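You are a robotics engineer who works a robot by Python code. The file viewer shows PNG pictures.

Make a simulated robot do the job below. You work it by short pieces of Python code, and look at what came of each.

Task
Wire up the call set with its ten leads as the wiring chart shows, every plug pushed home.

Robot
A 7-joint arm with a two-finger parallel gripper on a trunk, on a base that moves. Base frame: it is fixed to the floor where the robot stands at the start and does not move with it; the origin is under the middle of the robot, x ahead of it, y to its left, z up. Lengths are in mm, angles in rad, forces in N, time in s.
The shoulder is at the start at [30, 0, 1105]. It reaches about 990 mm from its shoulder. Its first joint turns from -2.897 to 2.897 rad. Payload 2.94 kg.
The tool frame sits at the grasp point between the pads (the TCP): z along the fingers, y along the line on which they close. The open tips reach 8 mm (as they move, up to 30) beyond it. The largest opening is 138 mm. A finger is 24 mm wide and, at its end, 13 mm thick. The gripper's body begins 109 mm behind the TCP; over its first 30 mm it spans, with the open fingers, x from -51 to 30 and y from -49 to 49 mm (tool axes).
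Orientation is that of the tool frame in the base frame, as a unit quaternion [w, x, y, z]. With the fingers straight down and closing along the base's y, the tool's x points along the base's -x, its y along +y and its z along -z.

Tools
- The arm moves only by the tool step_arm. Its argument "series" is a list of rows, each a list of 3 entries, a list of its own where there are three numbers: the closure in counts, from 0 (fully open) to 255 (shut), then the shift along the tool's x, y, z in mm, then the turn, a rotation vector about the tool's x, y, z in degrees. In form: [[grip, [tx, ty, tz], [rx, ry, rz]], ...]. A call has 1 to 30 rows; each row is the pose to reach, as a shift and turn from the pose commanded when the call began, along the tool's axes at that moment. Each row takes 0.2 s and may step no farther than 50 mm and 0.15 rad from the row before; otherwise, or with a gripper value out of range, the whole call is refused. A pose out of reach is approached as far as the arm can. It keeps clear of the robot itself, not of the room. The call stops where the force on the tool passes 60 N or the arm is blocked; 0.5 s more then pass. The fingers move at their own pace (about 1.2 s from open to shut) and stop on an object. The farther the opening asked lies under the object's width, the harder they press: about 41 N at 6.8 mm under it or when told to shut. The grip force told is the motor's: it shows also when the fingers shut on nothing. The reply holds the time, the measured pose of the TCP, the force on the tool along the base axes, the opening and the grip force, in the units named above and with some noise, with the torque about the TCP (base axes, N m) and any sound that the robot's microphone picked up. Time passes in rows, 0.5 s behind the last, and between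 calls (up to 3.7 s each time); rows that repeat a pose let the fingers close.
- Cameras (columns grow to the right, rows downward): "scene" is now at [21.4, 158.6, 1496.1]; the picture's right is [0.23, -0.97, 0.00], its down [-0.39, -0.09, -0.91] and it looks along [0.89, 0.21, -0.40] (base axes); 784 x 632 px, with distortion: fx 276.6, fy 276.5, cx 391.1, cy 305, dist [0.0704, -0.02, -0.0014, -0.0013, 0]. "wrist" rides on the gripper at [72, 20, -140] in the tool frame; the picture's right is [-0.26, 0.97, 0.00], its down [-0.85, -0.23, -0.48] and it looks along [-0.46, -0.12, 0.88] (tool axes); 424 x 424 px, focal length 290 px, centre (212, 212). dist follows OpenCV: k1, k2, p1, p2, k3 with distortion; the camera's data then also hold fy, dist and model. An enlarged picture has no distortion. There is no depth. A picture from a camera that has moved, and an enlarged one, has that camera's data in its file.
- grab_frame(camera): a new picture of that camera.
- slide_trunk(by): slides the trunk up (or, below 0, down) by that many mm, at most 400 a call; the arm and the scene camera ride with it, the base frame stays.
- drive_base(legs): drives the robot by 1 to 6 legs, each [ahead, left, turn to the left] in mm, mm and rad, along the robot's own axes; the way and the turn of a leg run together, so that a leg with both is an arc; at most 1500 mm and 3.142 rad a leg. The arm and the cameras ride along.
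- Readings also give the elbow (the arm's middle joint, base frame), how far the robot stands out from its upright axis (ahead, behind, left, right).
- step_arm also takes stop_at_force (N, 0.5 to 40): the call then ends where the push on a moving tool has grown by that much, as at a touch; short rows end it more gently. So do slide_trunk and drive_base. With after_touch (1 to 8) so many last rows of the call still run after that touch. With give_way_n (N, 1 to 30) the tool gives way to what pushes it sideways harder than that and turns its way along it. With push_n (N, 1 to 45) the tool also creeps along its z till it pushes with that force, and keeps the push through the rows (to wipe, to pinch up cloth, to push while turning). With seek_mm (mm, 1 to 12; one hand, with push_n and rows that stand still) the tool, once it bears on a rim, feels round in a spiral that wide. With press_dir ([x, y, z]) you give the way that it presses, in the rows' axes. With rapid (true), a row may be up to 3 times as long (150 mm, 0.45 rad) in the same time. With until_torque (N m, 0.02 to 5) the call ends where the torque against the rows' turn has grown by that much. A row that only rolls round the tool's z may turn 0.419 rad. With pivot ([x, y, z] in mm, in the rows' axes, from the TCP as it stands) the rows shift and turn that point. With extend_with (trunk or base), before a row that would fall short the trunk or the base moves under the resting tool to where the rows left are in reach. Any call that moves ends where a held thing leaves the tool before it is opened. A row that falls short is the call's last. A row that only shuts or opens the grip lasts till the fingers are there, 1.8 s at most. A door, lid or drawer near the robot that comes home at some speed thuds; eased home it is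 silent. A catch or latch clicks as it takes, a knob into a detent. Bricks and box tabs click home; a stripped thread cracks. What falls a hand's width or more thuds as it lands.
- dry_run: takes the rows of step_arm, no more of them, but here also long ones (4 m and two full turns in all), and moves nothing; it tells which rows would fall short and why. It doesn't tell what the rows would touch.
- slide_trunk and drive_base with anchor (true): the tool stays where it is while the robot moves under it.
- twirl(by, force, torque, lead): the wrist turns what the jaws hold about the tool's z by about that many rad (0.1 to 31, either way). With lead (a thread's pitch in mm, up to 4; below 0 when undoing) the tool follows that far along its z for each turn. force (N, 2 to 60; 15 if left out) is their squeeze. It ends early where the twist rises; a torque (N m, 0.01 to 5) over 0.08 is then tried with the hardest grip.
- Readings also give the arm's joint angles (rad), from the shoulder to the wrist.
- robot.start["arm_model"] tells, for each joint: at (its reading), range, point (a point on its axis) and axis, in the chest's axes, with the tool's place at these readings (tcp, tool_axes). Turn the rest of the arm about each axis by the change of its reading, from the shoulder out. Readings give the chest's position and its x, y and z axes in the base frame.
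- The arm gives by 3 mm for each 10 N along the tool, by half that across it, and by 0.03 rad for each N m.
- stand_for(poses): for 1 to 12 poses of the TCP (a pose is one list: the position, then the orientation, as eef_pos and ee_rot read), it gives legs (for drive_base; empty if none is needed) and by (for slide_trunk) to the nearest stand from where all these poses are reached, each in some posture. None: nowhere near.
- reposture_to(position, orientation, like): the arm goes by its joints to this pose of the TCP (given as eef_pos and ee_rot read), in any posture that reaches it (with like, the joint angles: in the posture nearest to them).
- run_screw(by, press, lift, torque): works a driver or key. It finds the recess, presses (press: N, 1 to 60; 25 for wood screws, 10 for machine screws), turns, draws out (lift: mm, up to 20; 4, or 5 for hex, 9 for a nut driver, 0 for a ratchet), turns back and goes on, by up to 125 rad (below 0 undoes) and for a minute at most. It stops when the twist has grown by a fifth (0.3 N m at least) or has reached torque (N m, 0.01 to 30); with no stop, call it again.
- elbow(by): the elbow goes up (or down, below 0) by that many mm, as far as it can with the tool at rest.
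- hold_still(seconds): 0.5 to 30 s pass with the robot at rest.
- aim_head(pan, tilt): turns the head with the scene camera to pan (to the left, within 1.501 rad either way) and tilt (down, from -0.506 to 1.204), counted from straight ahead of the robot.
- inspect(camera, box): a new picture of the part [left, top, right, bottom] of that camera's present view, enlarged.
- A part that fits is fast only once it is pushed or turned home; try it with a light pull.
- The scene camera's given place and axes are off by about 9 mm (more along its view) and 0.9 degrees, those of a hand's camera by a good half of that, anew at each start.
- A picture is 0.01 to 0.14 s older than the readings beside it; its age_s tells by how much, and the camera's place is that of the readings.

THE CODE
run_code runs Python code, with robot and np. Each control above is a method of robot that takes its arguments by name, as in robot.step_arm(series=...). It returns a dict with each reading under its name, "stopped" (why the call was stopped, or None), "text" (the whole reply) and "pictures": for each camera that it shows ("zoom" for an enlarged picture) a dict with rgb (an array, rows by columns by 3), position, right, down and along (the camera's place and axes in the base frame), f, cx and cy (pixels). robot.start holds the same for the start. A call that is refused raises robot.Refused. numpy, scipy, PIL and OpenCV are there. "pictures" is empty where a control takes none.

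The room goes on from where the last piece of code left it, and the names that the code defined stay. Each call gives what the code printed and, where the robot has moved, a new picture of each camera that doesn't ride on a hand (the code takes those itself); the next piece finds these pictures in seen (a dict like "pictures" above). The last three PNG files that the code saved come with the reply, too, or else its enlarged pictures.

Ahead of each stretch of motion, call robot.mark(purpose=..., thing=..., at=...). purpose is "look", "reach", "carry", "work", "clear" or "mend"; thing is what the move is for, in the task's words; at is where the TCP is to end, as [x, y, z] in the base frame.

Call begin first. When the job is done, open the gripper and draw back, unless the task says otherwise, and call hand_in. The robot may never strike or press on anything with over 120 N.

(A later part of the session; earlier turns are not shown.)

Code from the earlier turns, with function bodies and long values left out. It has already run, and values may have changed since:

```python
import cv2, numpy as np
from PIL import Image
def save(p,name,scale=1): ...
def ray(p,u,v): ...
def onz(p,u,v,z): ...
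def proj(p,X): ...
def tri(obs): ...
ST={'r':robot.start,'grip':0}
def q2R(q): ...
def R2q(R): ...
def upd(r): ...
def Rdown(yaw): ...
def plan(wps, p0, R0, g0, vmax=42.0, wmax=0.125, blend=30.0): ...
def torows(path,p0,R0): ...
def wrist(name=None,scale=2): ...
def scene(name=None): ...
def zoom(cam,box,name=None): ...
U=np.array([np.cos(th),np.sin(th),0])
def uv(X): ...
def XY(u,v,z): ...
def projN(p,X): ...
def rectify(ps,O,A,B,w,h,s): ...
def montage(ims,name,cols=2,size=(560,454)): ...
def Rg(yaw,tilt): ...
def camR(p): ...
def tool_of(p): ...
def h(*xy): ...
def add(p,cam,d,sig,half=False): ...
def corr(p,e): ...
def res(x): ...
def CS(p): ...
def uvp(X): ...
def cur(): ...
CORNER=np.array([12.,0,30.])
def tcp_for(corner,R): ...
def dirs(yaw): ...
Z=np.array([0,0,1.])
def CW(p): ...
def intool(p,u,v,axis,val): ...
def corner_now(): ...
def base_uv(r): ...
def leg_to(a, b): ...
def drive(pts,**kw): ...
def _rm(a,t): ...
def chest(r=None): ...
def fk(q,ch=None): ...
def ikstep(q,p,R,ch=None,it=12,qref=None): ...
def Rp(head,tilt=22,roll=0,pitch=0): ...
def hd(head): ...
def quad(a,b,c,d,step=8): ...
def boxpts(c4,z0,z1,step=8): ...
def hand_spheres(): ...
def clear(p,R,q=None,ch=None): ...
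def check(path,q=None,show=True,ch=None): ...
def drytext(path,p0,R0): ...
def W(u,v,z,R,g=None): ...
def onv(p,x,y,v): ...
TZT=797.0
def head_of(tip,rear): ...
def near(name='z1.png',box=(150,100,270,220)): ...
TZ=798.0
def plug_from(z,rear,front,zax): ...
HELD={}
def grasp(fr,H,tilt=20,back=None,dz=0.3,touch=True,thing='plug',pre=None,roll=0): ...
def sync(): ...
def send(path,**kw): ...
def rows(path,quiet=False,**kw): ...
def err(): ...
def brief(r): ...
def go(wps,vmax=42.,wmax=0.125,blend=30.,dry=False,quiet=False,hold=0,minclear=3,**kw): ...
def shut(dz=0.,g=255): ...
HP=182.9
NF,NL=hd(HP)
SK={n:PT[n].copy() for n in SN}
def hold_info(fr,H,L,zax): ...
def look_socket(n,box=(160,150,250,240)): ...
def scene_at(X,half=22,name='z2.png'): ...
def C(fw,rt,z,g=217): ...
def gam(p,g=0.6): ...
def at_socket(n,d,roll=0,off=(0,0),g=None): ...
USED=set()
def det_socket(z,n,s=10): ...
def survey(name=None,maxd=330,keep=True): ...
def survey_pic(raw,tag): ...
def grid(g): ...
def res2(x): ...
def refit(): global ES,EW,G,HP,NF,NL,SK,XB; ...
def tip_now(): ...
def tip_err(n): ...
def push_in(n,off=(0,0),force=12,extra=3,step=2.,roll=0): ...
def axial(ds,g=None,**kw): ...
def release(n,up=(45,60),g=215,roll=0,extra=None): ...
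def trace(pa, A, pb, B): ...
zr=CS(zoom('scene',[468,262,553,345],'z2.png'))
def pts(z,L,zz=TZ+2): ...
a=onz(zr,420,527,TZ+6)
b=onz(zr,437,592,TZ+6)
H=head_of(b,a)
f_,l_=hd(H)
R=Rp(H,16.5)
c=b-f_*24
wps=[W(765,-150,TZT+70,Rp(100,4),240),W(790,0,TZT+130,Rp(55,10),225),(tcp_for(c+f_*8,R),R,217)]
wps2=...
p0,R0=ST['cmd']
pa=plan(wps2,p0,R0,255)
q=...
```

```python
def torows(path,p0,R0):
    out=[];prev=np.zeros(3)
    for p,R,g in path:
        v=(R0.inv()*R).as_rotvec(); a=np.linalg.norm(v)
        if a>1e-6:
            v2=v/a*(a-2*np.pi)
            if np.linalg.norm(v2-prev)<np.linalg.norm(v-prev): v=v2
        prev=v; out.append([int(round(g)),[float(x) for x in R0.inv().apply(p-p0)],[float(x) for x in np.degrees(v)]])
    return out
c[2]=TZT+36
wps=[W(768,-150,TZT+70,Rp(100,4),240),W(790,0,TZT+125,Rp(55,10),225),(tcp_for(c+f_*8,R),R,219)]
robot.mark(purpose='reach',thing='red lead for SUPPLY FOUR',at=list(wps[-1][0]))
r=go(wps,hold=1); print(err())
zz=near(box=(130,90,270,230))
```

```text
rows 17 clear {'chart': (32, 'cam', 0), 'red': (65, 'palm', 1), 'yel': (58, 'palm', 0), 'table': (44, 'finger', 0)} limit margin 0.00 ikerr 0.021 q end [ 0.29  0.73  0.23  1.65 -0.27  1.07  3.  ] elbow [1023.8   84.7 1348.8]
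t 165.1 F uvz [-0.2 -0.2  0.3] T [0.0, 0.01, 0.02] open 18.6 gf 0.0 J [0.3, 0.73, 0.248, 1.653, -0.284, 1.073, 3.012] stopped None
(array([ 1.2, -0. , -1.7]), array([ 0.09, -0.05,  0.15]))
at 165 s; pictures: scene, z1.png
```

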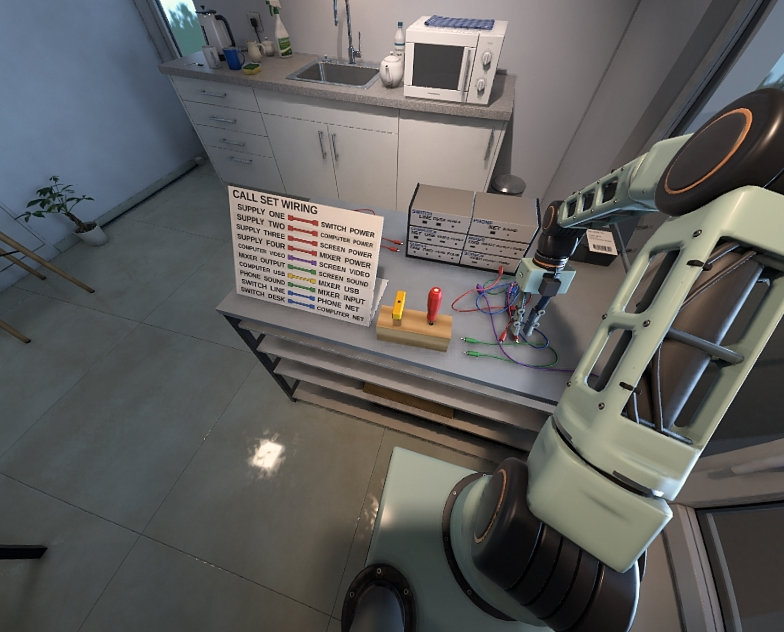

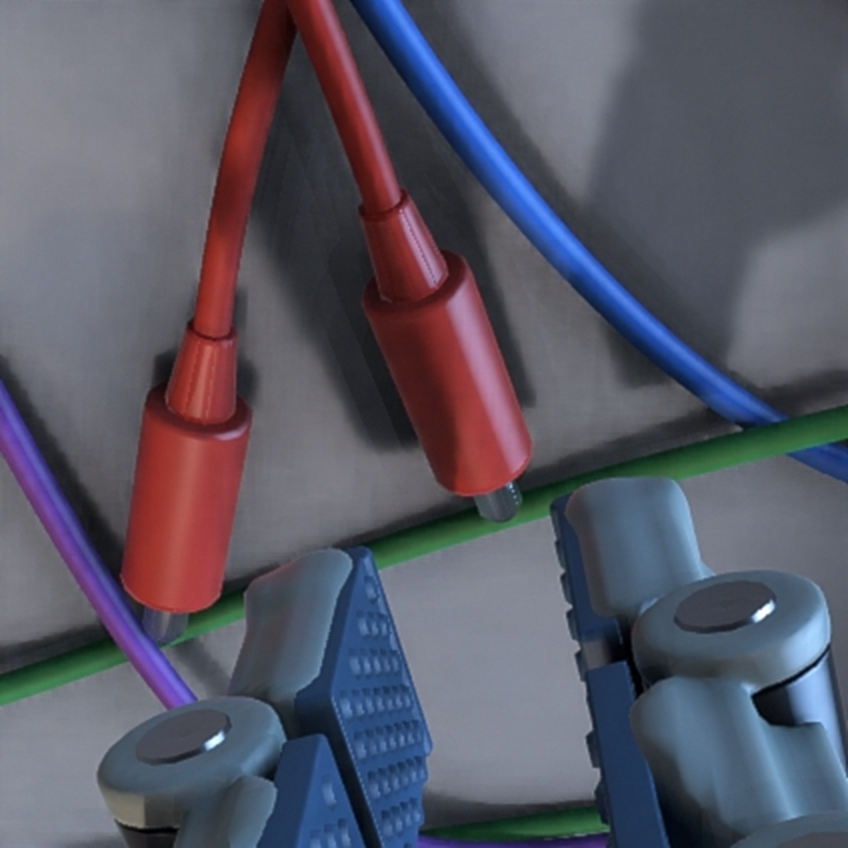

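```python
fr,H=plug_from(zz,(417,282),(484,461),TZ+6.2)
fr2,H2=plug_from(zz,(198,405),(171,582),TZ+6.2)
for a,b in (((417,282),(422,535)),((484,461),(436,588)),((198,405),(346,549)),((171,582),(326,596))):
    X,e=tri([(zz,*h(*a)),(zr,*b)]); print(uvp(X),e)
pts(zz,[h(*x) for x in [(440,90),(520,210),(600,300),(700,385),(780,430),(500,520)]])
def dia(z,a,b,D=12.4):
    o,d1=ray(z,*h(*a)); _,d2=ray(z,*h(*b)); m=(d1+d2)/np.linalg.norm(d1+d2); return o+m*D/np.linalg.norm(d1-d2)
print(uvp(dia(zz,(363,303),(468,264))),uvp(dia(zz,(434,478),(531,445))),uvp(dia(zz,(144,400),(251,414))),uvp(dia(zz,(121,577),(221,590))))
```

```text
rear [813.1  86.9 804.2] front [837.   94.  804.2] len 24.9 head 16.5
rear [827.5  61.5 804.2] front [852.8  55.1 804.2] len 26.2 head 345.8
[814.5  87.5 802.1] [0.5884750330677103, 0.5884750330676212]
[837.5  93.7 803.4] [0.3623545296540626, 0.3623545296539892]
[829.1  61.5 801.8] [0.22982290218874832, 0.22982290218871743]
[853.2  55.2 803.8] [0.14174986302441042, 0.14174986302448822]
[(793.7, 90.2), (807.4, 98.5), (818.8, 107.6), (830.6, 120.0), (837.6, 130.3), (849.0, 96.2)]
[815.3  86.8 800.7] [840.   94.1 800.1] [831.1  60.8 799.1] [855.1  54.7 801.7]
at 165 s; pictures: none, as the robot has not moved
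```

```python
fr=XY(838,94,TZ+6.2); H=16.5; f_,l_=hd(H); R=Rp(H,16.5); b=fr-f_*24.3; b[2]=TZT
pc,Rc=ST['cmd']; pm,Rm=cur(); dp=(pc-pm)*0.7
def C(fw,rt,z,g=219): return (tcp_for(b+f_*fw-l_*rt+Z*z,R)+dp,R,g)
robot.mark(purpose='reach',thing='red plug for SUPPLY FOUR',at=list(C(0,0,0)[0]))
r=rows([C(13,0,24),C(17,0,11),C(18,0,4),C(17,0,1.5),C(10,0,1),C(3,0,0.7),C(0,0,0.3),C(0,0,0)]); print(err(),uvp(corner_now()),uvp(b))
zz=near(box=(150,120,270,240))
```

```text
t 167.0 F uvz [2.6 1.4 5. ] T [0.14, 0.03, -0.05] open 18.6 gf 0.0 J [0.073, 0.798, -0.049, 1.614, -0.082, 1.002, 2.836] stopped None
(array([0. , 0.2, 1.2]), array([-0.08, -0.04,  0.47])) [813.9  87.5 799.3] [814.7  87.1 797. ]
at 167 s; pictures: scene, z1.png
```

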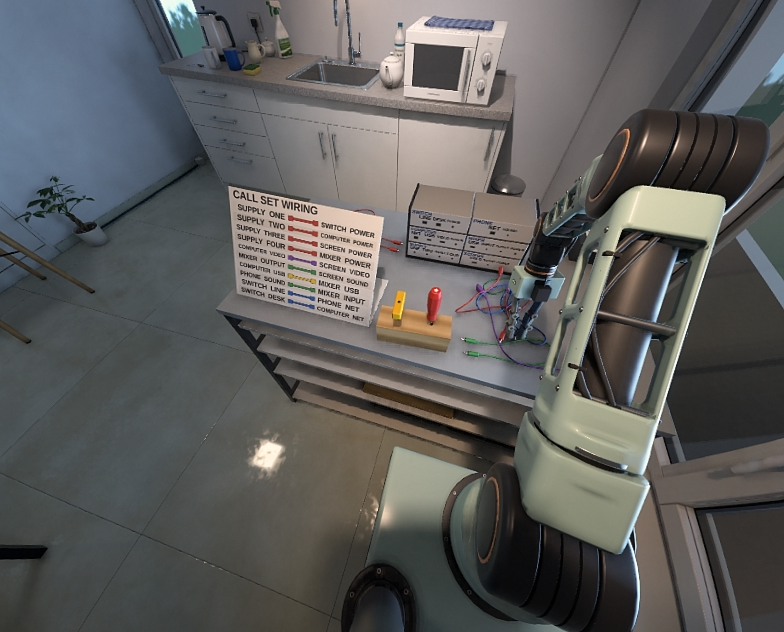

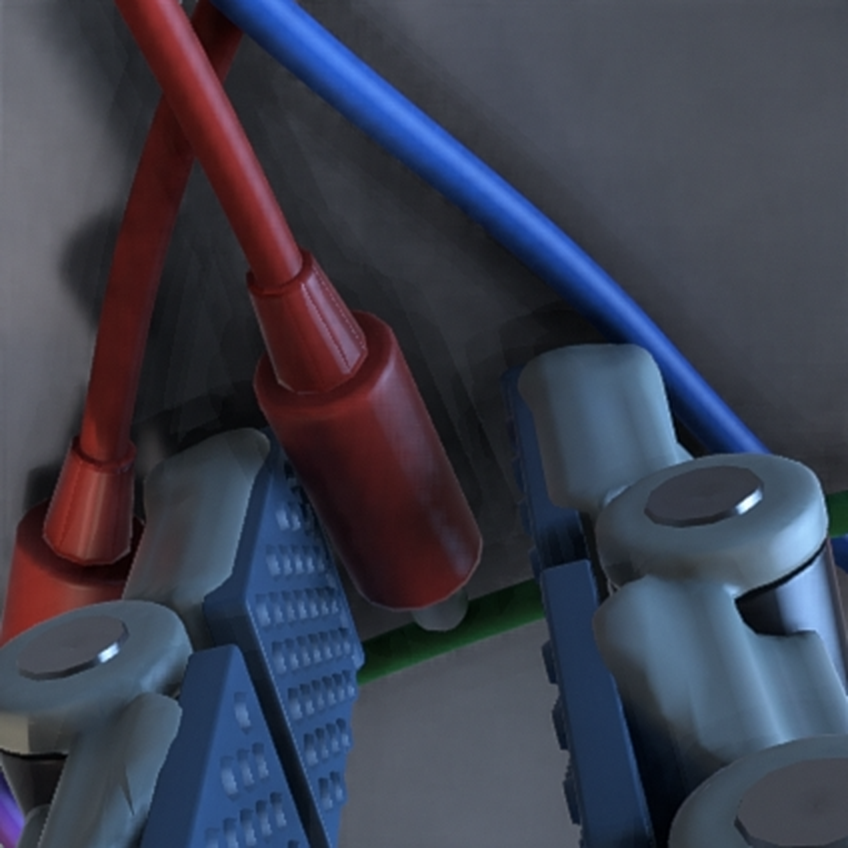

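```python
fr,H=plug_from(zz,(323,356),(421,567),TZ+6.5)
print(uvp(dia(zz,(256,385),(391,327))),uvp(dia(zz,(361,590),(481,543))))
f_,l_=hd(H); R=Rp(H,16.5); b=fr-f_*24.3; b[2]=TZT; print(uvp(b))
r=rows([C(2,0,2,222),C(0,0,0.5,225),C(0,0,-0.5,238),C(0,0,-0.5,238),C(0,0,-0.5,238)]); print(err(),uvp(corner_now()))
zz=near(box=(170,140,250,220))
```

```text
rear [805.5  81.1 804.5] front [829.3  89.9 804.5] len 25.4 head 20.3
[807.3  81.2 802. ] [835.9  90.6 797. ]
[806.5  81.5 797. ]
t 168.1 F uvz [0.5 0.5 4. ] T [0.05, -0.02, -0.01] open 12.6 gf 13.6 J [0.063, 0.81, -0.037, 1.59, -0.101, 1.011, 2.8] stopped None
   >> mean force: [0.01, 0.72, 1.82]
(array([1.6, 0.2, 0.2]), array([ 0.16, -0.13,  0.22])) [807.3  81.7 797.9]
at 168 s; pictures: scene, z1.png
```

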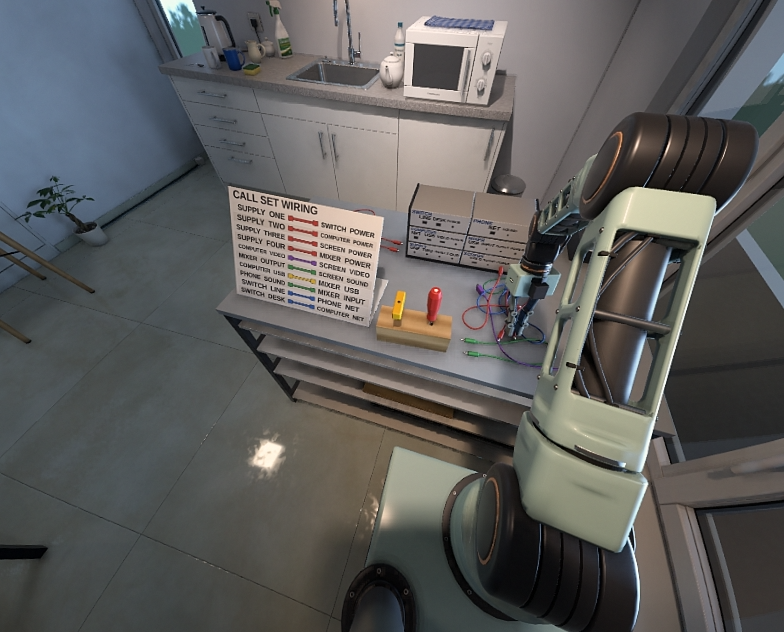

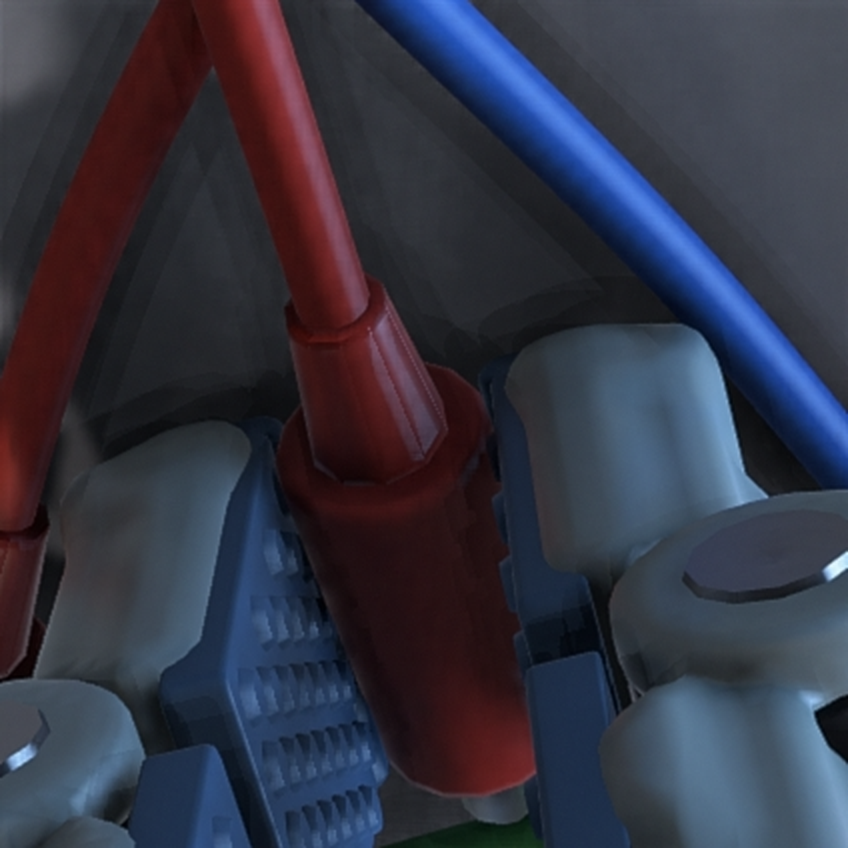

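```python
def round_model(front,ax,Lb=26.2,r=6.2,Lp=9.6,rp=2.75):
    a=np.cross(ax,[0.3,0.2,1]); a/=np.linalg.norm(a); b=np.cross(ax,a); t=np.linspace(0,2*np.pi,25)[:,None]
    ring=lambda s,rr: front+ax*s+rr*(np.cos(t)*a+np.sin(t)*b)
    return [ring(0,r),ring(-Lb,r),ring(-Lb-10,3.0),ring(Lp-2,rp)]
def overlay(z,curves,name='z1.png',marks=()):
    im=np.array(Image.fromarray(z['rgb']).resize((848,848),Image.LANCZOS)); im=(255*(im/255.)**0.7).astype(np.uint8); k=848/z['rgb'].shape[1]
    for c in curves:
        P=(projN(z,np.array(c))+0.5)*k-0.5; cv2.polylines(im,[(P*8).astype(np.int32)],False,(255,255,0),1,cv2.LINE_AA,3)
    for m in marks:
        P=(proj(z,m)+0.5)*k-0.5; cv2.drawMarker(im,(int(round(P[0])),int(round(P[1]))),(0,255,0),cv2.MARKER_CROSS,10,1)
    save(im,name)
def inhand_round(z,rear,front,Lb=26.2,L=9.6,r=6.2,rp=2.75,hfront=None):
    # front end is taken to rest on the table, like the finger corner
    p,R=z['tool']; zc=(p+R.apply(CORNER))[2]
    F=onz(z,*h(*front),zc+0.4+r if hfront is None else zc+hfront); o,d=ray(z,*h(*rear)); b=(F-o)@d; disc=b*b-((F-o)@(F-o)-Lb*Lb)
    B=o+d*(b-np.sqrt(max(disc,0))); f=R.inv().apply(F-p); bb=R.inv().apply(B-p); print('tool y',f[1].round(2),bb[1].round(2))
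    f[1]=bb[1]=0; a=(f-bb)/np.linalg.norm(f-bb)
    HELD.clear(); HELD.update(tip=f+a*L,L=L,tilt=float(np.degrees(np.arctan2(a[2],-a[0]))),ax=a,kind='round',dims=(Lb,r,L,rp)); print(HELD['tip'],'tilt %.1f'%HELD['tilt'])
def held_curves(z):
    p,R=z['tool']; Lb,r,L,rp=HELD['dims']
    return round_model(p+R.apply(HELD['tip']-HELD['ax']*L),R.apply(HELD['ax']),Lb,r,L,rp)
inhand_round(zz,(386,440),(470,733))
Rc=ST['cmd'][1]; pc=ST['cmd'][0]
wps=[(pc+Z*60,Rc),W(790,100,TZ+290,Rp(60,16.5))]
robot.mark(purpose='carry',thing='red plug to SUPPLY FOUR',at=list(wps[-1][0]))
r=go(wps,vmax=28)
z=CW(zoom('wrist',(170,140,260,230))); overlay(z,held_curves(z))
zr=CS(zoom('scene',[440,200,660,400],'z2.png'))
```

```text
tool y -0.72 0.64
[-20.6791   0.      33.9227] tilt 22.6
rows 12 clear {'stack': (60, 'cam', 0), 'table': (40, 'finger', 0)} limit margin 0.21 ikerr 0.000 q end [ 0.1   0.43  0.07  1.34 -0.28  1.52  2.13] elbow [1102.7   35.1 1416.8]
t 171.0 F uvz [-0.4  1.  -0.2] T [0.04, -0.01, 0.03] open 12.6 gf 12.9 J [0.084, 0.424, 0.045, 1.351, -0.267, 1.518, 2.122] stopped None
at 171 s; pictures: scene, z1.png, z2.png
```

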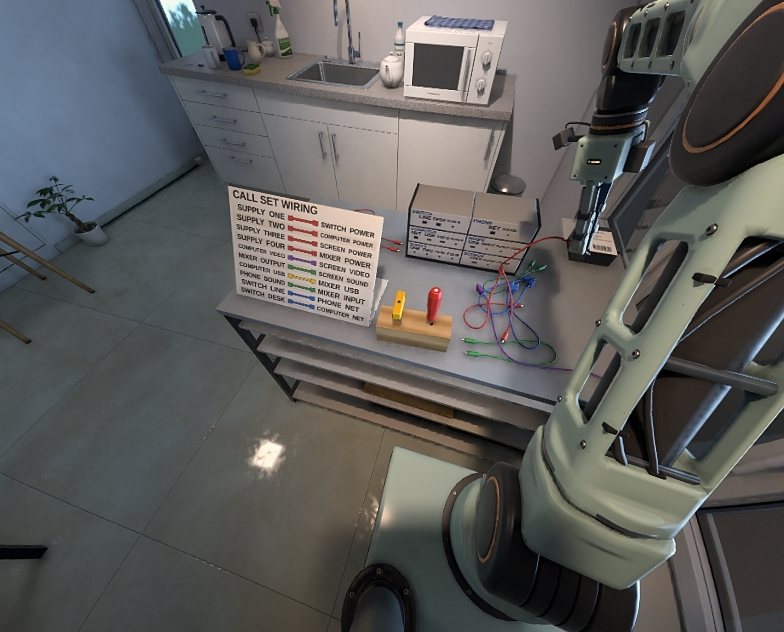

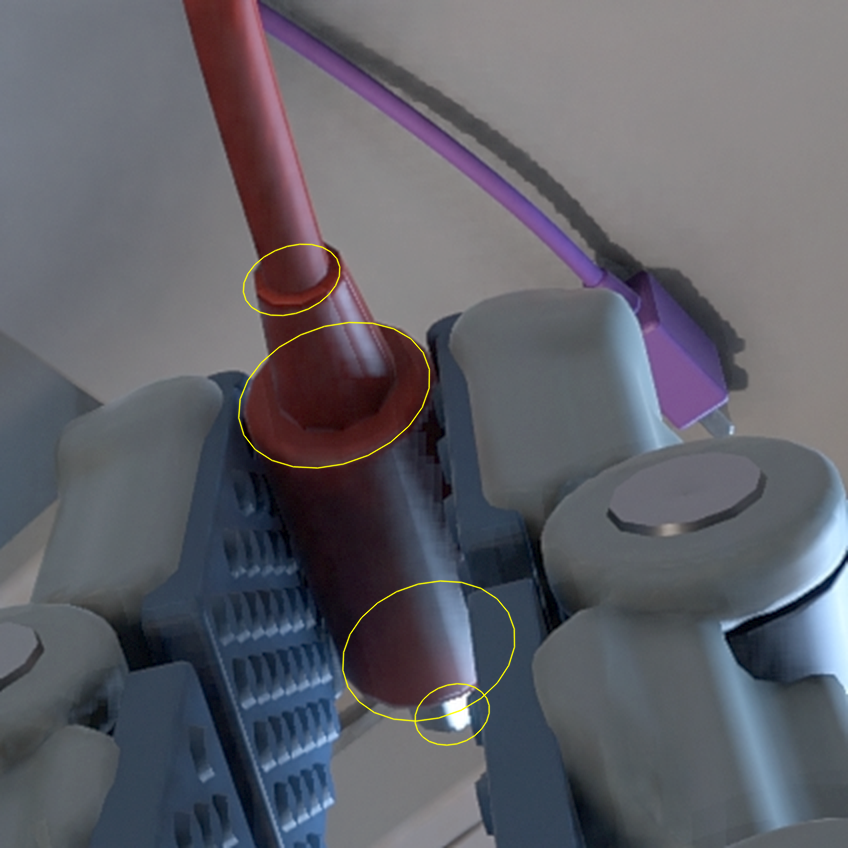

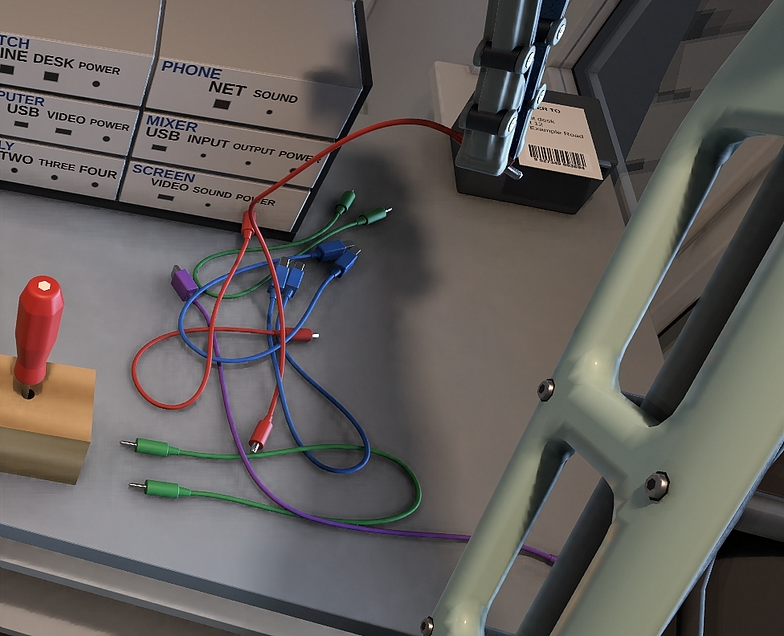

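```python
HELD['tip']=HELD['tip']+np.array([0.5,0,0.5]); T=HELD['tilt']
wps=[W(800,130,TZ+440,Rp(120,30)),W(760,230,TZ+500,Rp(165,42)),W(735,295,TZ+480,Rp(185,42))]
robot.mark(purpose='carry',thing='red plug to MIXER POWER',at=list(at_socket('MI_POWER',12)[0]))
r=go(wps,vmax=22,wmax=0.11)
zr=CS(zoom('scene',[440,200,700,420],'z2.png'))
```

```text
rows 22 clear {} limit margin 0.49 ikerr 0.000 q end [ 0.54  0.22 -0.22  1.27  0.6   1.16 -0.9 ] elbow [1189.2   85.6 1447.4]
t 176.0 F uvz [0.  0.1 0.5] T [0.0, -0.01, 0.02] open 12.6 gf 12.8 J [0.499, 0.211, -0.271, 1.283, 0.613, 1.159, -0.904] stopped None
at 176 s; pictures: scene, z2.png
```

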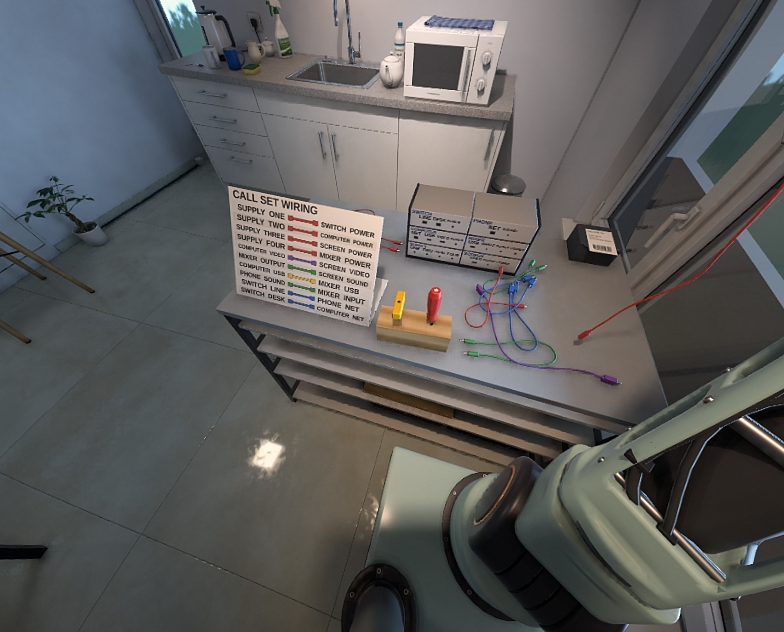

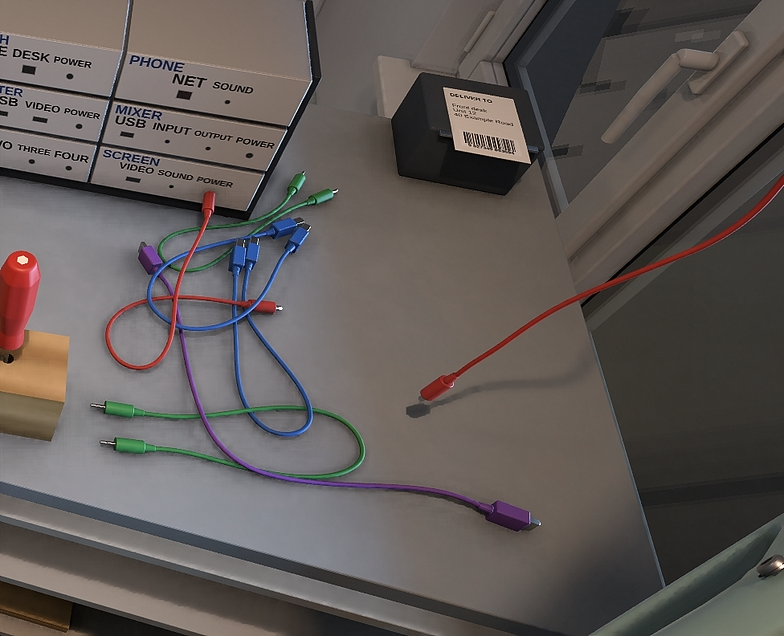

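```python
def standoff_look(n,name='z1.png',box=(170,150,260,240)):
    o=survey(); z=CW(zoom('wrist',box)); overlay(z,held_curves(z),name,marks=[SK[n]])
    m=o.mean(0) if len(o) else np.zeros(2); print('socket offset left,up',m.round(2),'tip',tip_err(n)); return z,m
wps=[W(715,325,TZ+385,Rp(185,38)),W(685,310,TZ+280,Rp(190,32)),W(675,215,TZ+185,Rp(192,26)),at_socket('MI_POWER',45,off=(-25,15)),at_socket('MI_POWER',12)]
r=go(wps,vmax=28,blend=20,hold=2); print(err())
z,m=standoff_look('MI_POWER')
zr=CS(zoom('scene',[440,200,700,420],'z2.png'))
```

```text
rows 23 clear {'stack': (32, 'finger', 20), 'window': (48, 'j6', 4)} limit margin 0.86 ikerr 0.000 q end [-0.13  0.68 -0.32  1.6   0.48  0.53 -0.46] elbow [1033.1   -6.2 1362.7]
t 184.9 F uvz [-0.8  0.6 -0.5] T [0.01, 0.0, 0.0] open 12.6 gf 13.0 J [-0.112, 0.675, -0.286, 1.604, 0.436, 0.527, -0.431] stopped None
   >> mean force: [-0.14, 0.01, -0.7]
(array([ 0.8, -1.7, -1.3]), array([-0.14,  0.17,  0.05]))
   PH_NET left 0.25 up 0.65 size 13.2 9.2
   MI_USB left 0.50 up 0.45 size 13.7 5.9
   MI_INPUT left 0.25 up 0.35 size 4.9 4.7
   MI_OUTPUT left 0.10 up 0.40 size 4.8 4.6
   SC_VIDEO left 0.50 up 0.15 size 15.6 5.9
   SC_SOUND left 0.30 up 0.15 size 4.8 4.7
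socket offset left,up [0.32 0.36] tip [-12.88   1.72  -1.31]
at 185 s; pictures: scene, z1.png, z2.png
```

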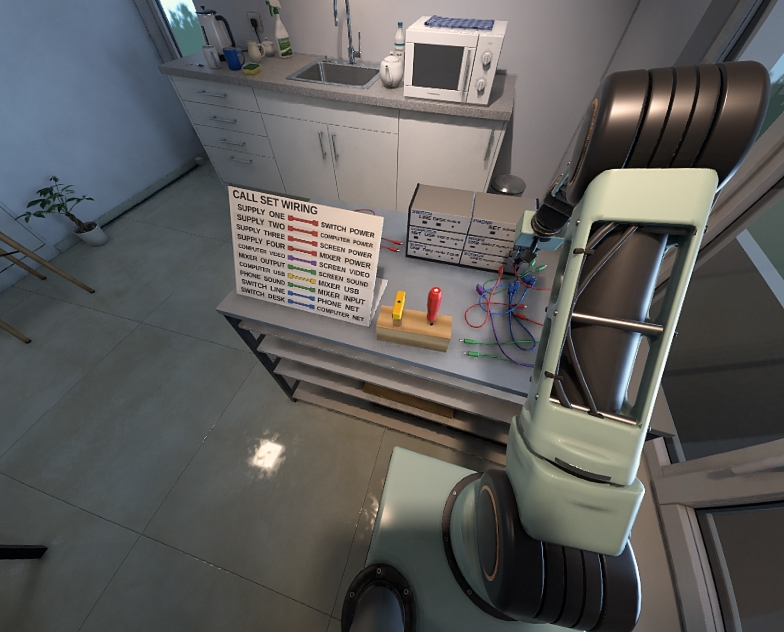

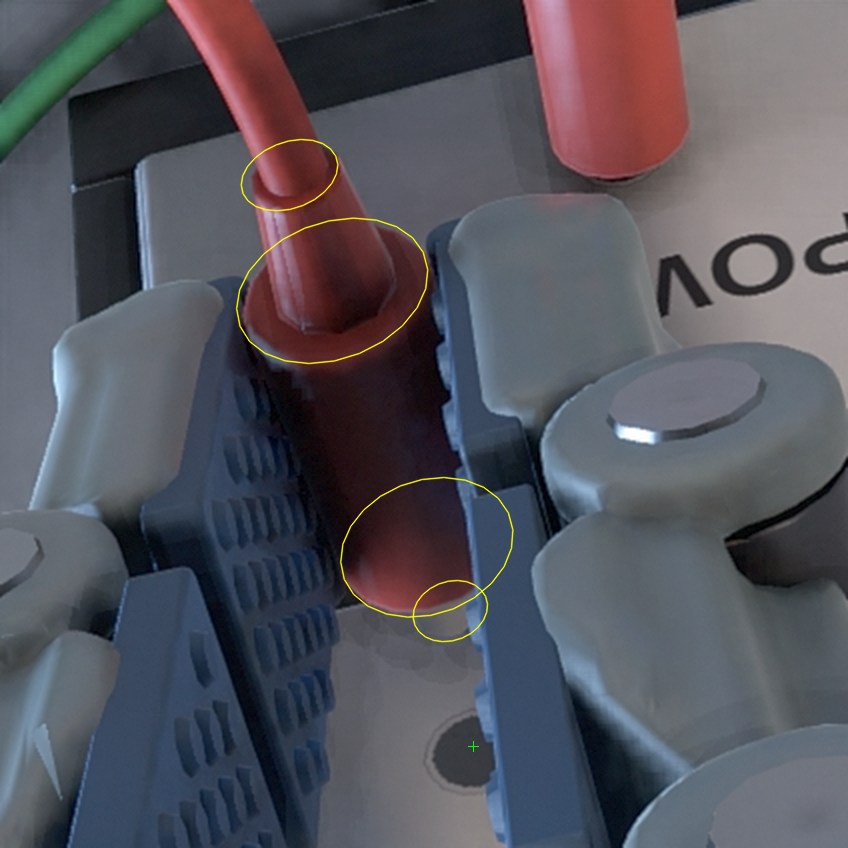

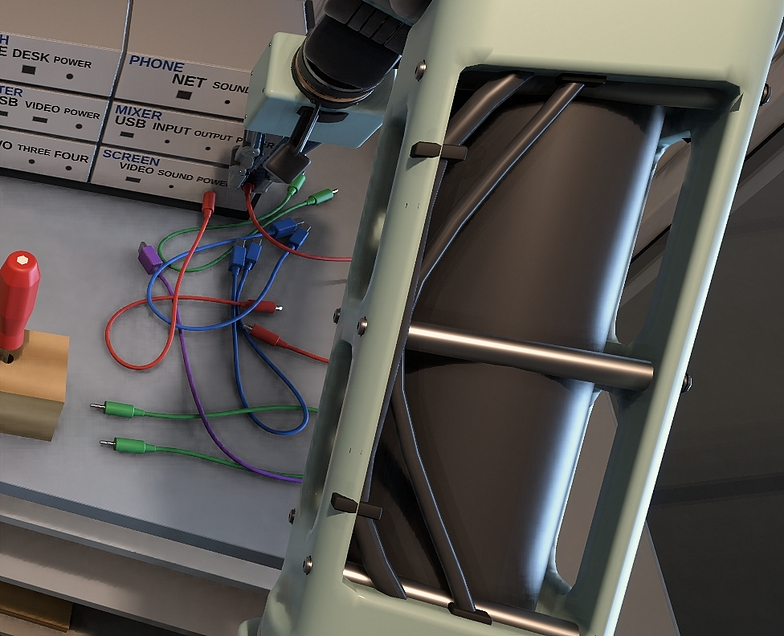

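```python
def seat(n,off=(0,0),force=20,extra=7.0,roll=0,pull=True,step=2.5):
    e=tip_err(n); L=HELD['L']
    pc,Rc=ST['cmd']; pm,Rm=cur(); g=ST['grip']
    Rt=Rp(HP,HELD['tilt'],roll); R=Rt*Rm.inv()*Rc
    tipc=pc+Rc.apply(HELD['tip'])+NL*(off[0]-e[1])+Z*(off[1]-e[2])-NF*e[0]
    T_=lambda d:(tipc+NF*d-R.apply(HELD['tip']),R,g)
    ds=[min(e[0]+4,-5),-3]+list(np.arange(-1.2,L+extra-1,step))+[L+extra,L+extra]
    robot.mark(purpose='work',thing='push the plug home in '+n,at=list(T_(L)[0]))
    r=rows([T_(d) for d in ds],stop_at_force=force); e1=tip_err(n); snap='snap' in r['text'] or 'click' in r['text']
    print('pushed: tip',e1,'SNAP' if snap else 'no snap')
    if snap and pull:
        r=rows([T_(L+2),T_(L-1.2),T_(L-1.5),T_(L-1.5)]); e2=tip_err(n); print('pulled: tip',e2,'force along',round(float(np.array(r['wrist_force'])@NF),1))
    return snap
ok=seat('MI_POWER',off=m)
```

```text
t 187.7 F uvz [ 8.6 -0.6 -0.9] T [0.04, -0.21, 0.01] open 12.6 gf 13.4 J [-0.113, 0.737, -0.302, 1.482, 0.419, 0.6, -0.396] stopped None
   >> heard: snap
pushed: tip [11.26  0.99  0.43] SNAP
t 188.7 F uvz [-4.5 -2.4 -3.3] T [-0.09, 0.07, 0.07] open 12.6 gf 13.4 J [-0.11, 0.721, -0.291, 1.515, 0.428, 0.562, -0.407] stopped None
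pulled: tip [10.25  0.59  0.39] force along 4.6
at 189 s; pictures: scene
```

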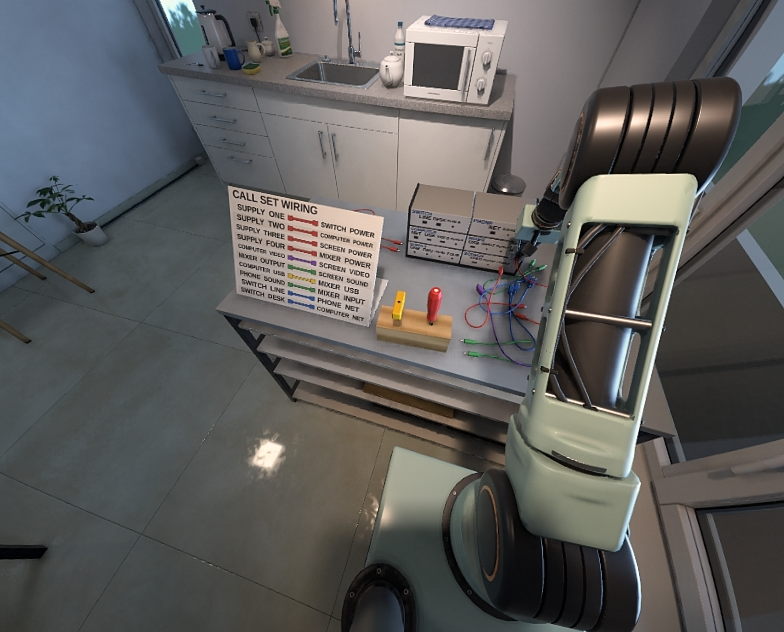

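```python
zr=CS(zoom('scene',[478,270,550,340],'z2.png'))
```

```text
at 189 s; pictures: z2.png
```

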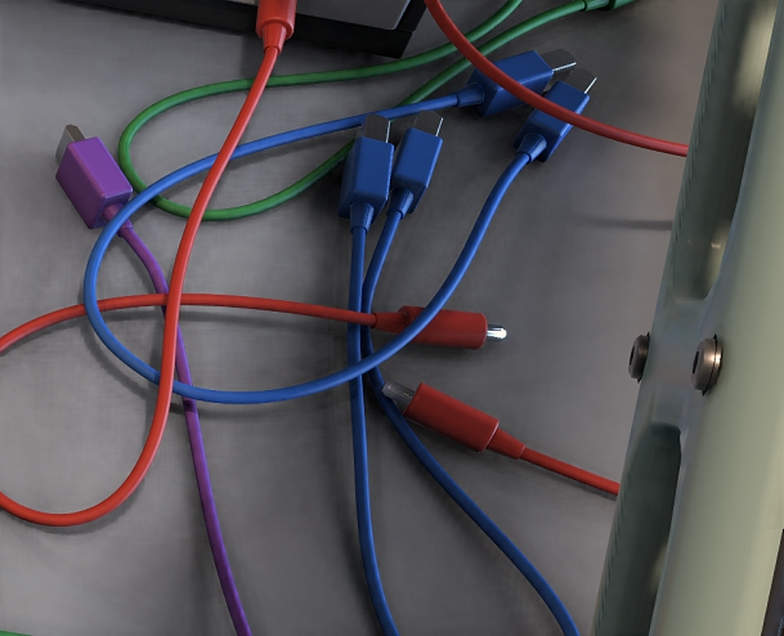

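```python
def pregrasp(z,rear,front,zax,tilt,hgt=36,back=None,g=217,fw=0,rt=0):
    a=onz(z,*rear,zax); b=onz(z,*front,zax); H=head_of(b,a); f_,l_=hd(H); R=Rp(H,tilt)
    if back is None: back=24*np.cos(np.radians(tilt))+1.3
    c=b-f_*(back-fw)-l_*rt; c[2]=TZT+hgt; print('plug front',uvp(b),'heading %.1f'%H); return (tcp_for(c,R),R,g),H
pg,H=pregrasp(zr,(490,437),(415,400),TZ+6.2,16.5,fw=-8)
def release(n,nxt,thing,g=215,vmax=38):
    pc,Rc=ST['cmd']; p1=pc+NF*1.8; ax=-Rc.apply([0,0,1])
    robot.mark(purpose='clear',thing='plug in '+n,at=list(p1+ax*22-NF*6))
    path=[(p1,Rc,g),(p1,Rc,g),(p1+ax*6-NF*2,Rc,g),(p1+ax*22-NF*6,Rc,g)]
    rest=plan(nxt,path[-1][0],Rc,g,vmax=vmax,blend=20); rest+=[rest[-1]]
    w,_=check(path+rest); txt=drytext(path+rest,pc,Rc)
    if 'every row is in reach' not in txt: raise RuntimeError(txt)
    w,_=check((path+rest)[4:],show=False); bad={k:v for k,v in w.items() if v[0]<3 and v[1]!='finger'}
    if bad: raise RuntimeError(str(bad))
    r=rows(path,quiet=True); USED.add(n)
    if r['stopped']: brief(r); return r
    robot.mark(purpose='reach',thing=thing,at=list(rest[-1][0]))
    while rest:
        ch,rest=rest[:30],rest[30:]; r=send(ch)
        if r['stopped']: break
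    brief(r); print(err()); return r
r=release('MI_POWER',[W(690,65,TZ+150,Rp(200,20),215),W(755,105,TZ+100,Rp(H-15,17),217),pg],'red plug for SUPPLY FOUR')
zz=near(box=(130,90,280,240))
```

```text
plug front [749.6  91.2 804.2] heading 251.3
rows 16 clear {'stack': (9, 'finger', 0), 'table': (62, 'finger', 14)} limit margin 0.84 ikerr 0.000 q end [ 0.41  0.7   0.07  1.68  0.35  0.79 -1.81] elbow [1039.7  117.4 1355.4]
t 192.8 F uvz [-0.2  0.1  0.2] T [-0.02, -0.03, 0.0] open 20.6 gf 0.0 J [0.4, 0.698, 0.058, 1.688, 0.356, 0.789, -1.822] stopped None
(array([ 4.8, -0.1, -0.7]), array([ 0.  , -0.03,  0.01]))
at 193 s; pictures: scene, z1.png
```

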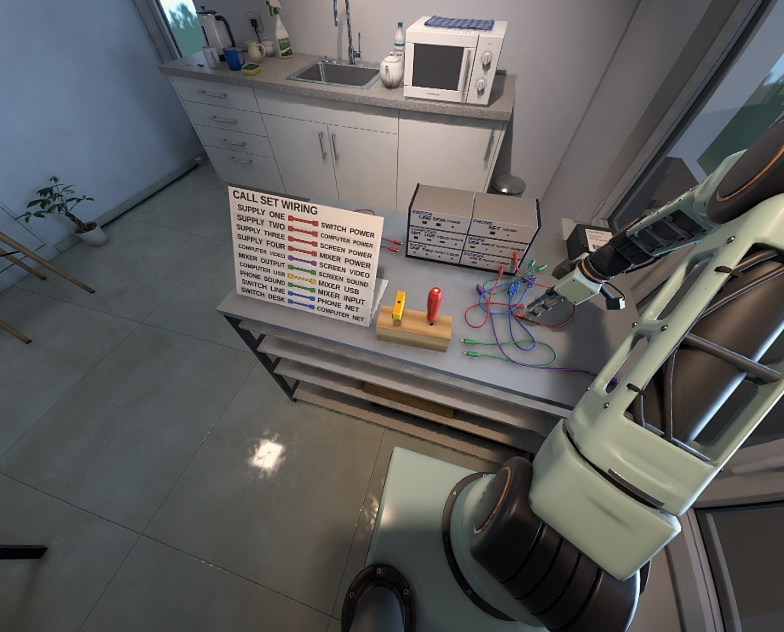

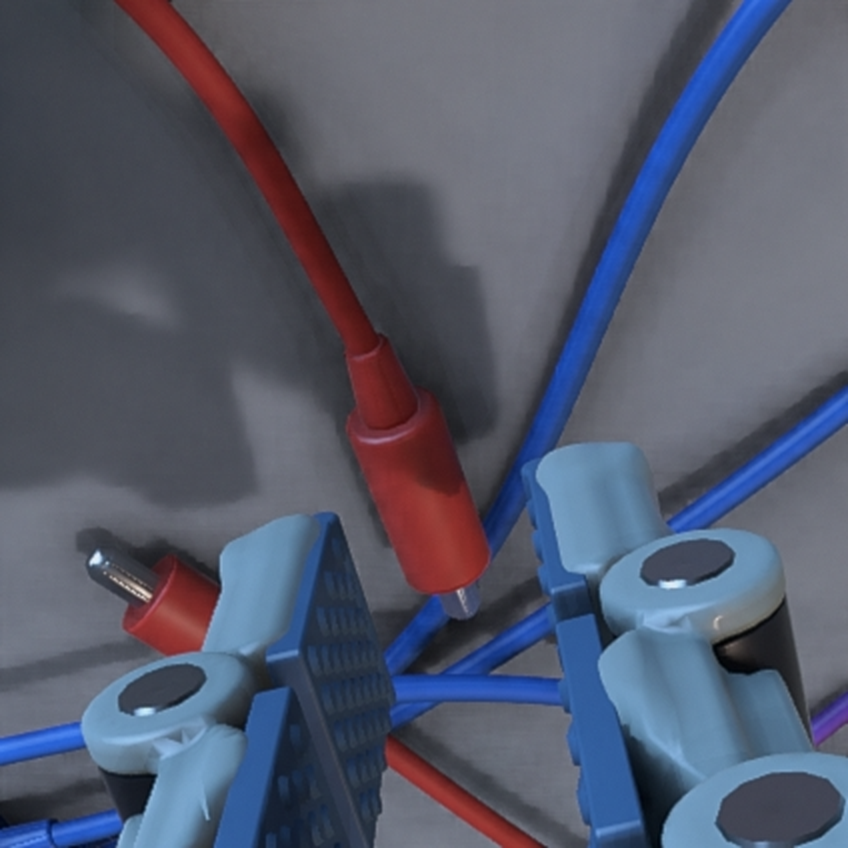

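```python
fr,H=plug_from(zz,(394,417),(448,561),TZ+6.2)
def rel(z,L,fr,H,zz_=TZ+2):
    f_,l_=hd(H); print([(round(float((X-fr)@f_),1),round(float(-(X-fr)@l_),1)) for X in [onz(z,*h(*xy),zz_) for xy in L]],'(fwd,right)')
rel(zz,[(750,20),(650,195),(580,345),(520,490)],fr,H)
rel(zz,[(95,562),(152,595),(200,625)],fr,H,TZ+7)
rel(zz,[(365,345),(300,230),(230,110)],fr,H,TZ+6)
```

```text
rear [757.1 114.8 804.2] front [749.6  91.1 804.2] len 24.9 head 252.6
[(-59.3, -51.7), (-42.3, -37.2), (-24.9, -24.8), (-5.3, -12.0)] (fwd,right)
[(-16.1, 44.5), (-8.2, 39.7), (-1.0, 35.6)] (fwd,right)
[(-35.9, 0.3), (-52.8, 2.6), (-68.5, 5.1)] (fwd,right)
at 193 s; pictures: none, as the robot has not moved
```

```python
def grasp(fr,H,tilt,thing,back=None,approach=((-3,0,16),(0,0,5),(0,0,1)),g_open=None,g=238,dz=-0.6,box=(170,140,260,230)):
    f_,l_=hd(H); R=Rp(H,tilt)
    if back is None: back=24*np.cos(np.radians(tilt))+1.3
    b=fr-f_*back; b[2]=TZT+dz
    pc,Rc=ST['cmd']; pm,Rm=cur(); dp=(pc-pm)*0.85; go_=ST['grip'] if g_open is None else g_open
    P_=lambda fw,rt,z,gg,RR=R:(tcp_for(b+f_*fw-l_*rt+Z*z,RR)+dp,RR,gg)
    robot.mark(purpose='reach',thing=thing,at=list(P_(0,0,0,0)[0]))
    first=P_(*approach[0],go_)
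    path=plan([first],pc,Rc,go_,vmax=30)+[P_(*a,go_) for a in approach[1:]]+[P_(0,0,0,go_)]+[P_(0,0,0,g)]*3
    r=rows(path); print('corner',uvp(corner_now()),'want',uvp(b),err())
    pm,Rm=cur(); pc,Rc=ST['cmd']
    return near(box=box)
zz=grasp(fr,H,16.5,'red plug for SUPPLY FOUR',approach=((-10,1,14),(-10,1,4),(-7,1,1.2),(-2,1,0.8)),g_open=224)
```

```text
t 195.1 F uvz [-0.7  0.5  0.2] T [-0.01, -0.02, 0.0] open 12.5 gf 13.0 J [0.391, 0.777, 0.073, 1.669, 0.354, 0.73, -1.834] stopped None
   >> mean force: [-0.15, 0.71, 1.36]
corner [755.8 113.  796.5] want [756.9 114.3 796.4] (array([ 2.9, -1.4, -0.5]), array([0.1 , 0.08, 0.29]))
at 195 s; pictures: scene, z1.png
```

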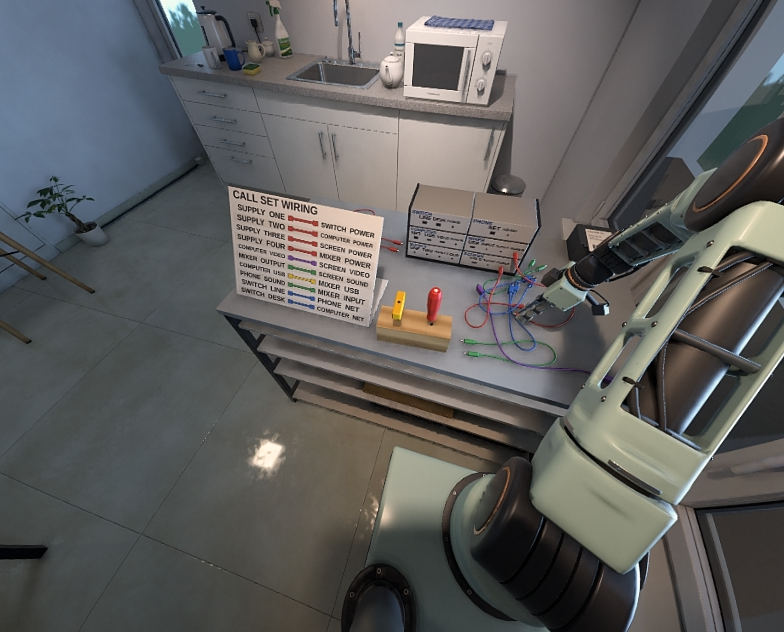

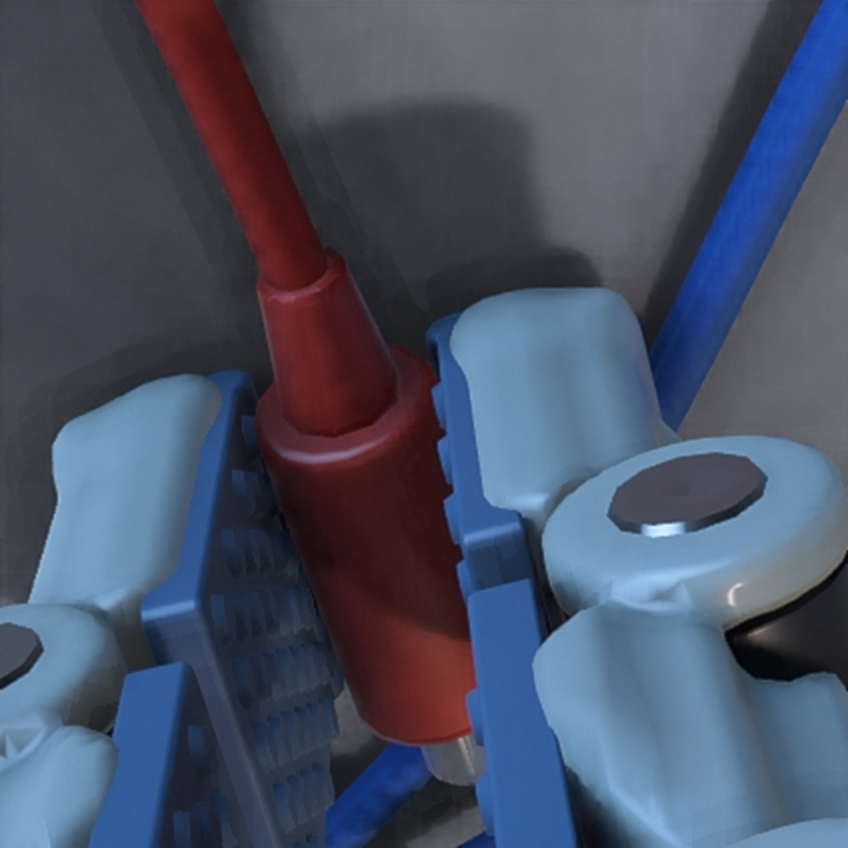

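```python
inhand_round(zz,(347,405),(436,682),Lb=25.6)
sync()
pc,Rc=ST['cmd']
wps=[(pc+Z*50+U*5,Rc),W(770,10,TZ+95,Rp(235,17)),W(710,-100,TZ+70,Rp(200,17)),at_socket('FOUR',45,off=(-4,6)),at_socket('FOUR',12)]
robot.mark(purpose='carry',thing='red plug to SUPPLY FOUR',at=list(wps[-1][0]))
r=go(wps,vmax=30,blend=20,hold=2); print(err())
z,m=standoff_look('FOUR')
zr=CS(zoom('scene',[420,220,620,390],'z2.png'))
```

```text
tool y -0.2 0.14
[-24.1705   0.      33.6052] tilt 15.4
rows 18 clear {'stack': (25, 'palm', 15), 'red': (42, 'cam', 11), 'table': (39, 'finger', 0)} limit margin 0.70 ikerr 0.000 q end [-0.48  0.87 -0.4   1.43  0.41  0.65 -0.06] elbow [1018.1 -108.2 1312.4]
t 198.8 F uvz [ 0.6  0.3 -0.7] T [-0.04, 0.02, 0.03] open 12.5 gf 12.7 J [-0.473, 0.867, -0.396, 1.433, 0.401, 0.651, -0.059] stopped None
   >> mean force: [0.08, 0.04, 0.29]
(array([-0.3,  0.5,  0.5]), array([-0.21,  0.11, -0.22]))
   CO_USB left 0.15 up 0.25 size 13.6 5.9
   CO_POWER left -0.15 up 0.20 size 6.9 6.8
   MI_INPUT left -0.30 up 0.05 size 4.8 4.7
   MI_OUTPUT left -0.10 up 0.00 size 4.8 4.6
   ONE left 0.60 up -0.10 size 7.0 6.8
   TWO left 0.30 up -0.05 size 7.0 6.9
   SC_SOUND left -0.20 up 0.00 size 4.8 4.6
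socket offset left,up [0.04 0.05] tip [-11.79  -0.29   0.46]
at 199 s; pictures: scene, z1.png, z2.png
```

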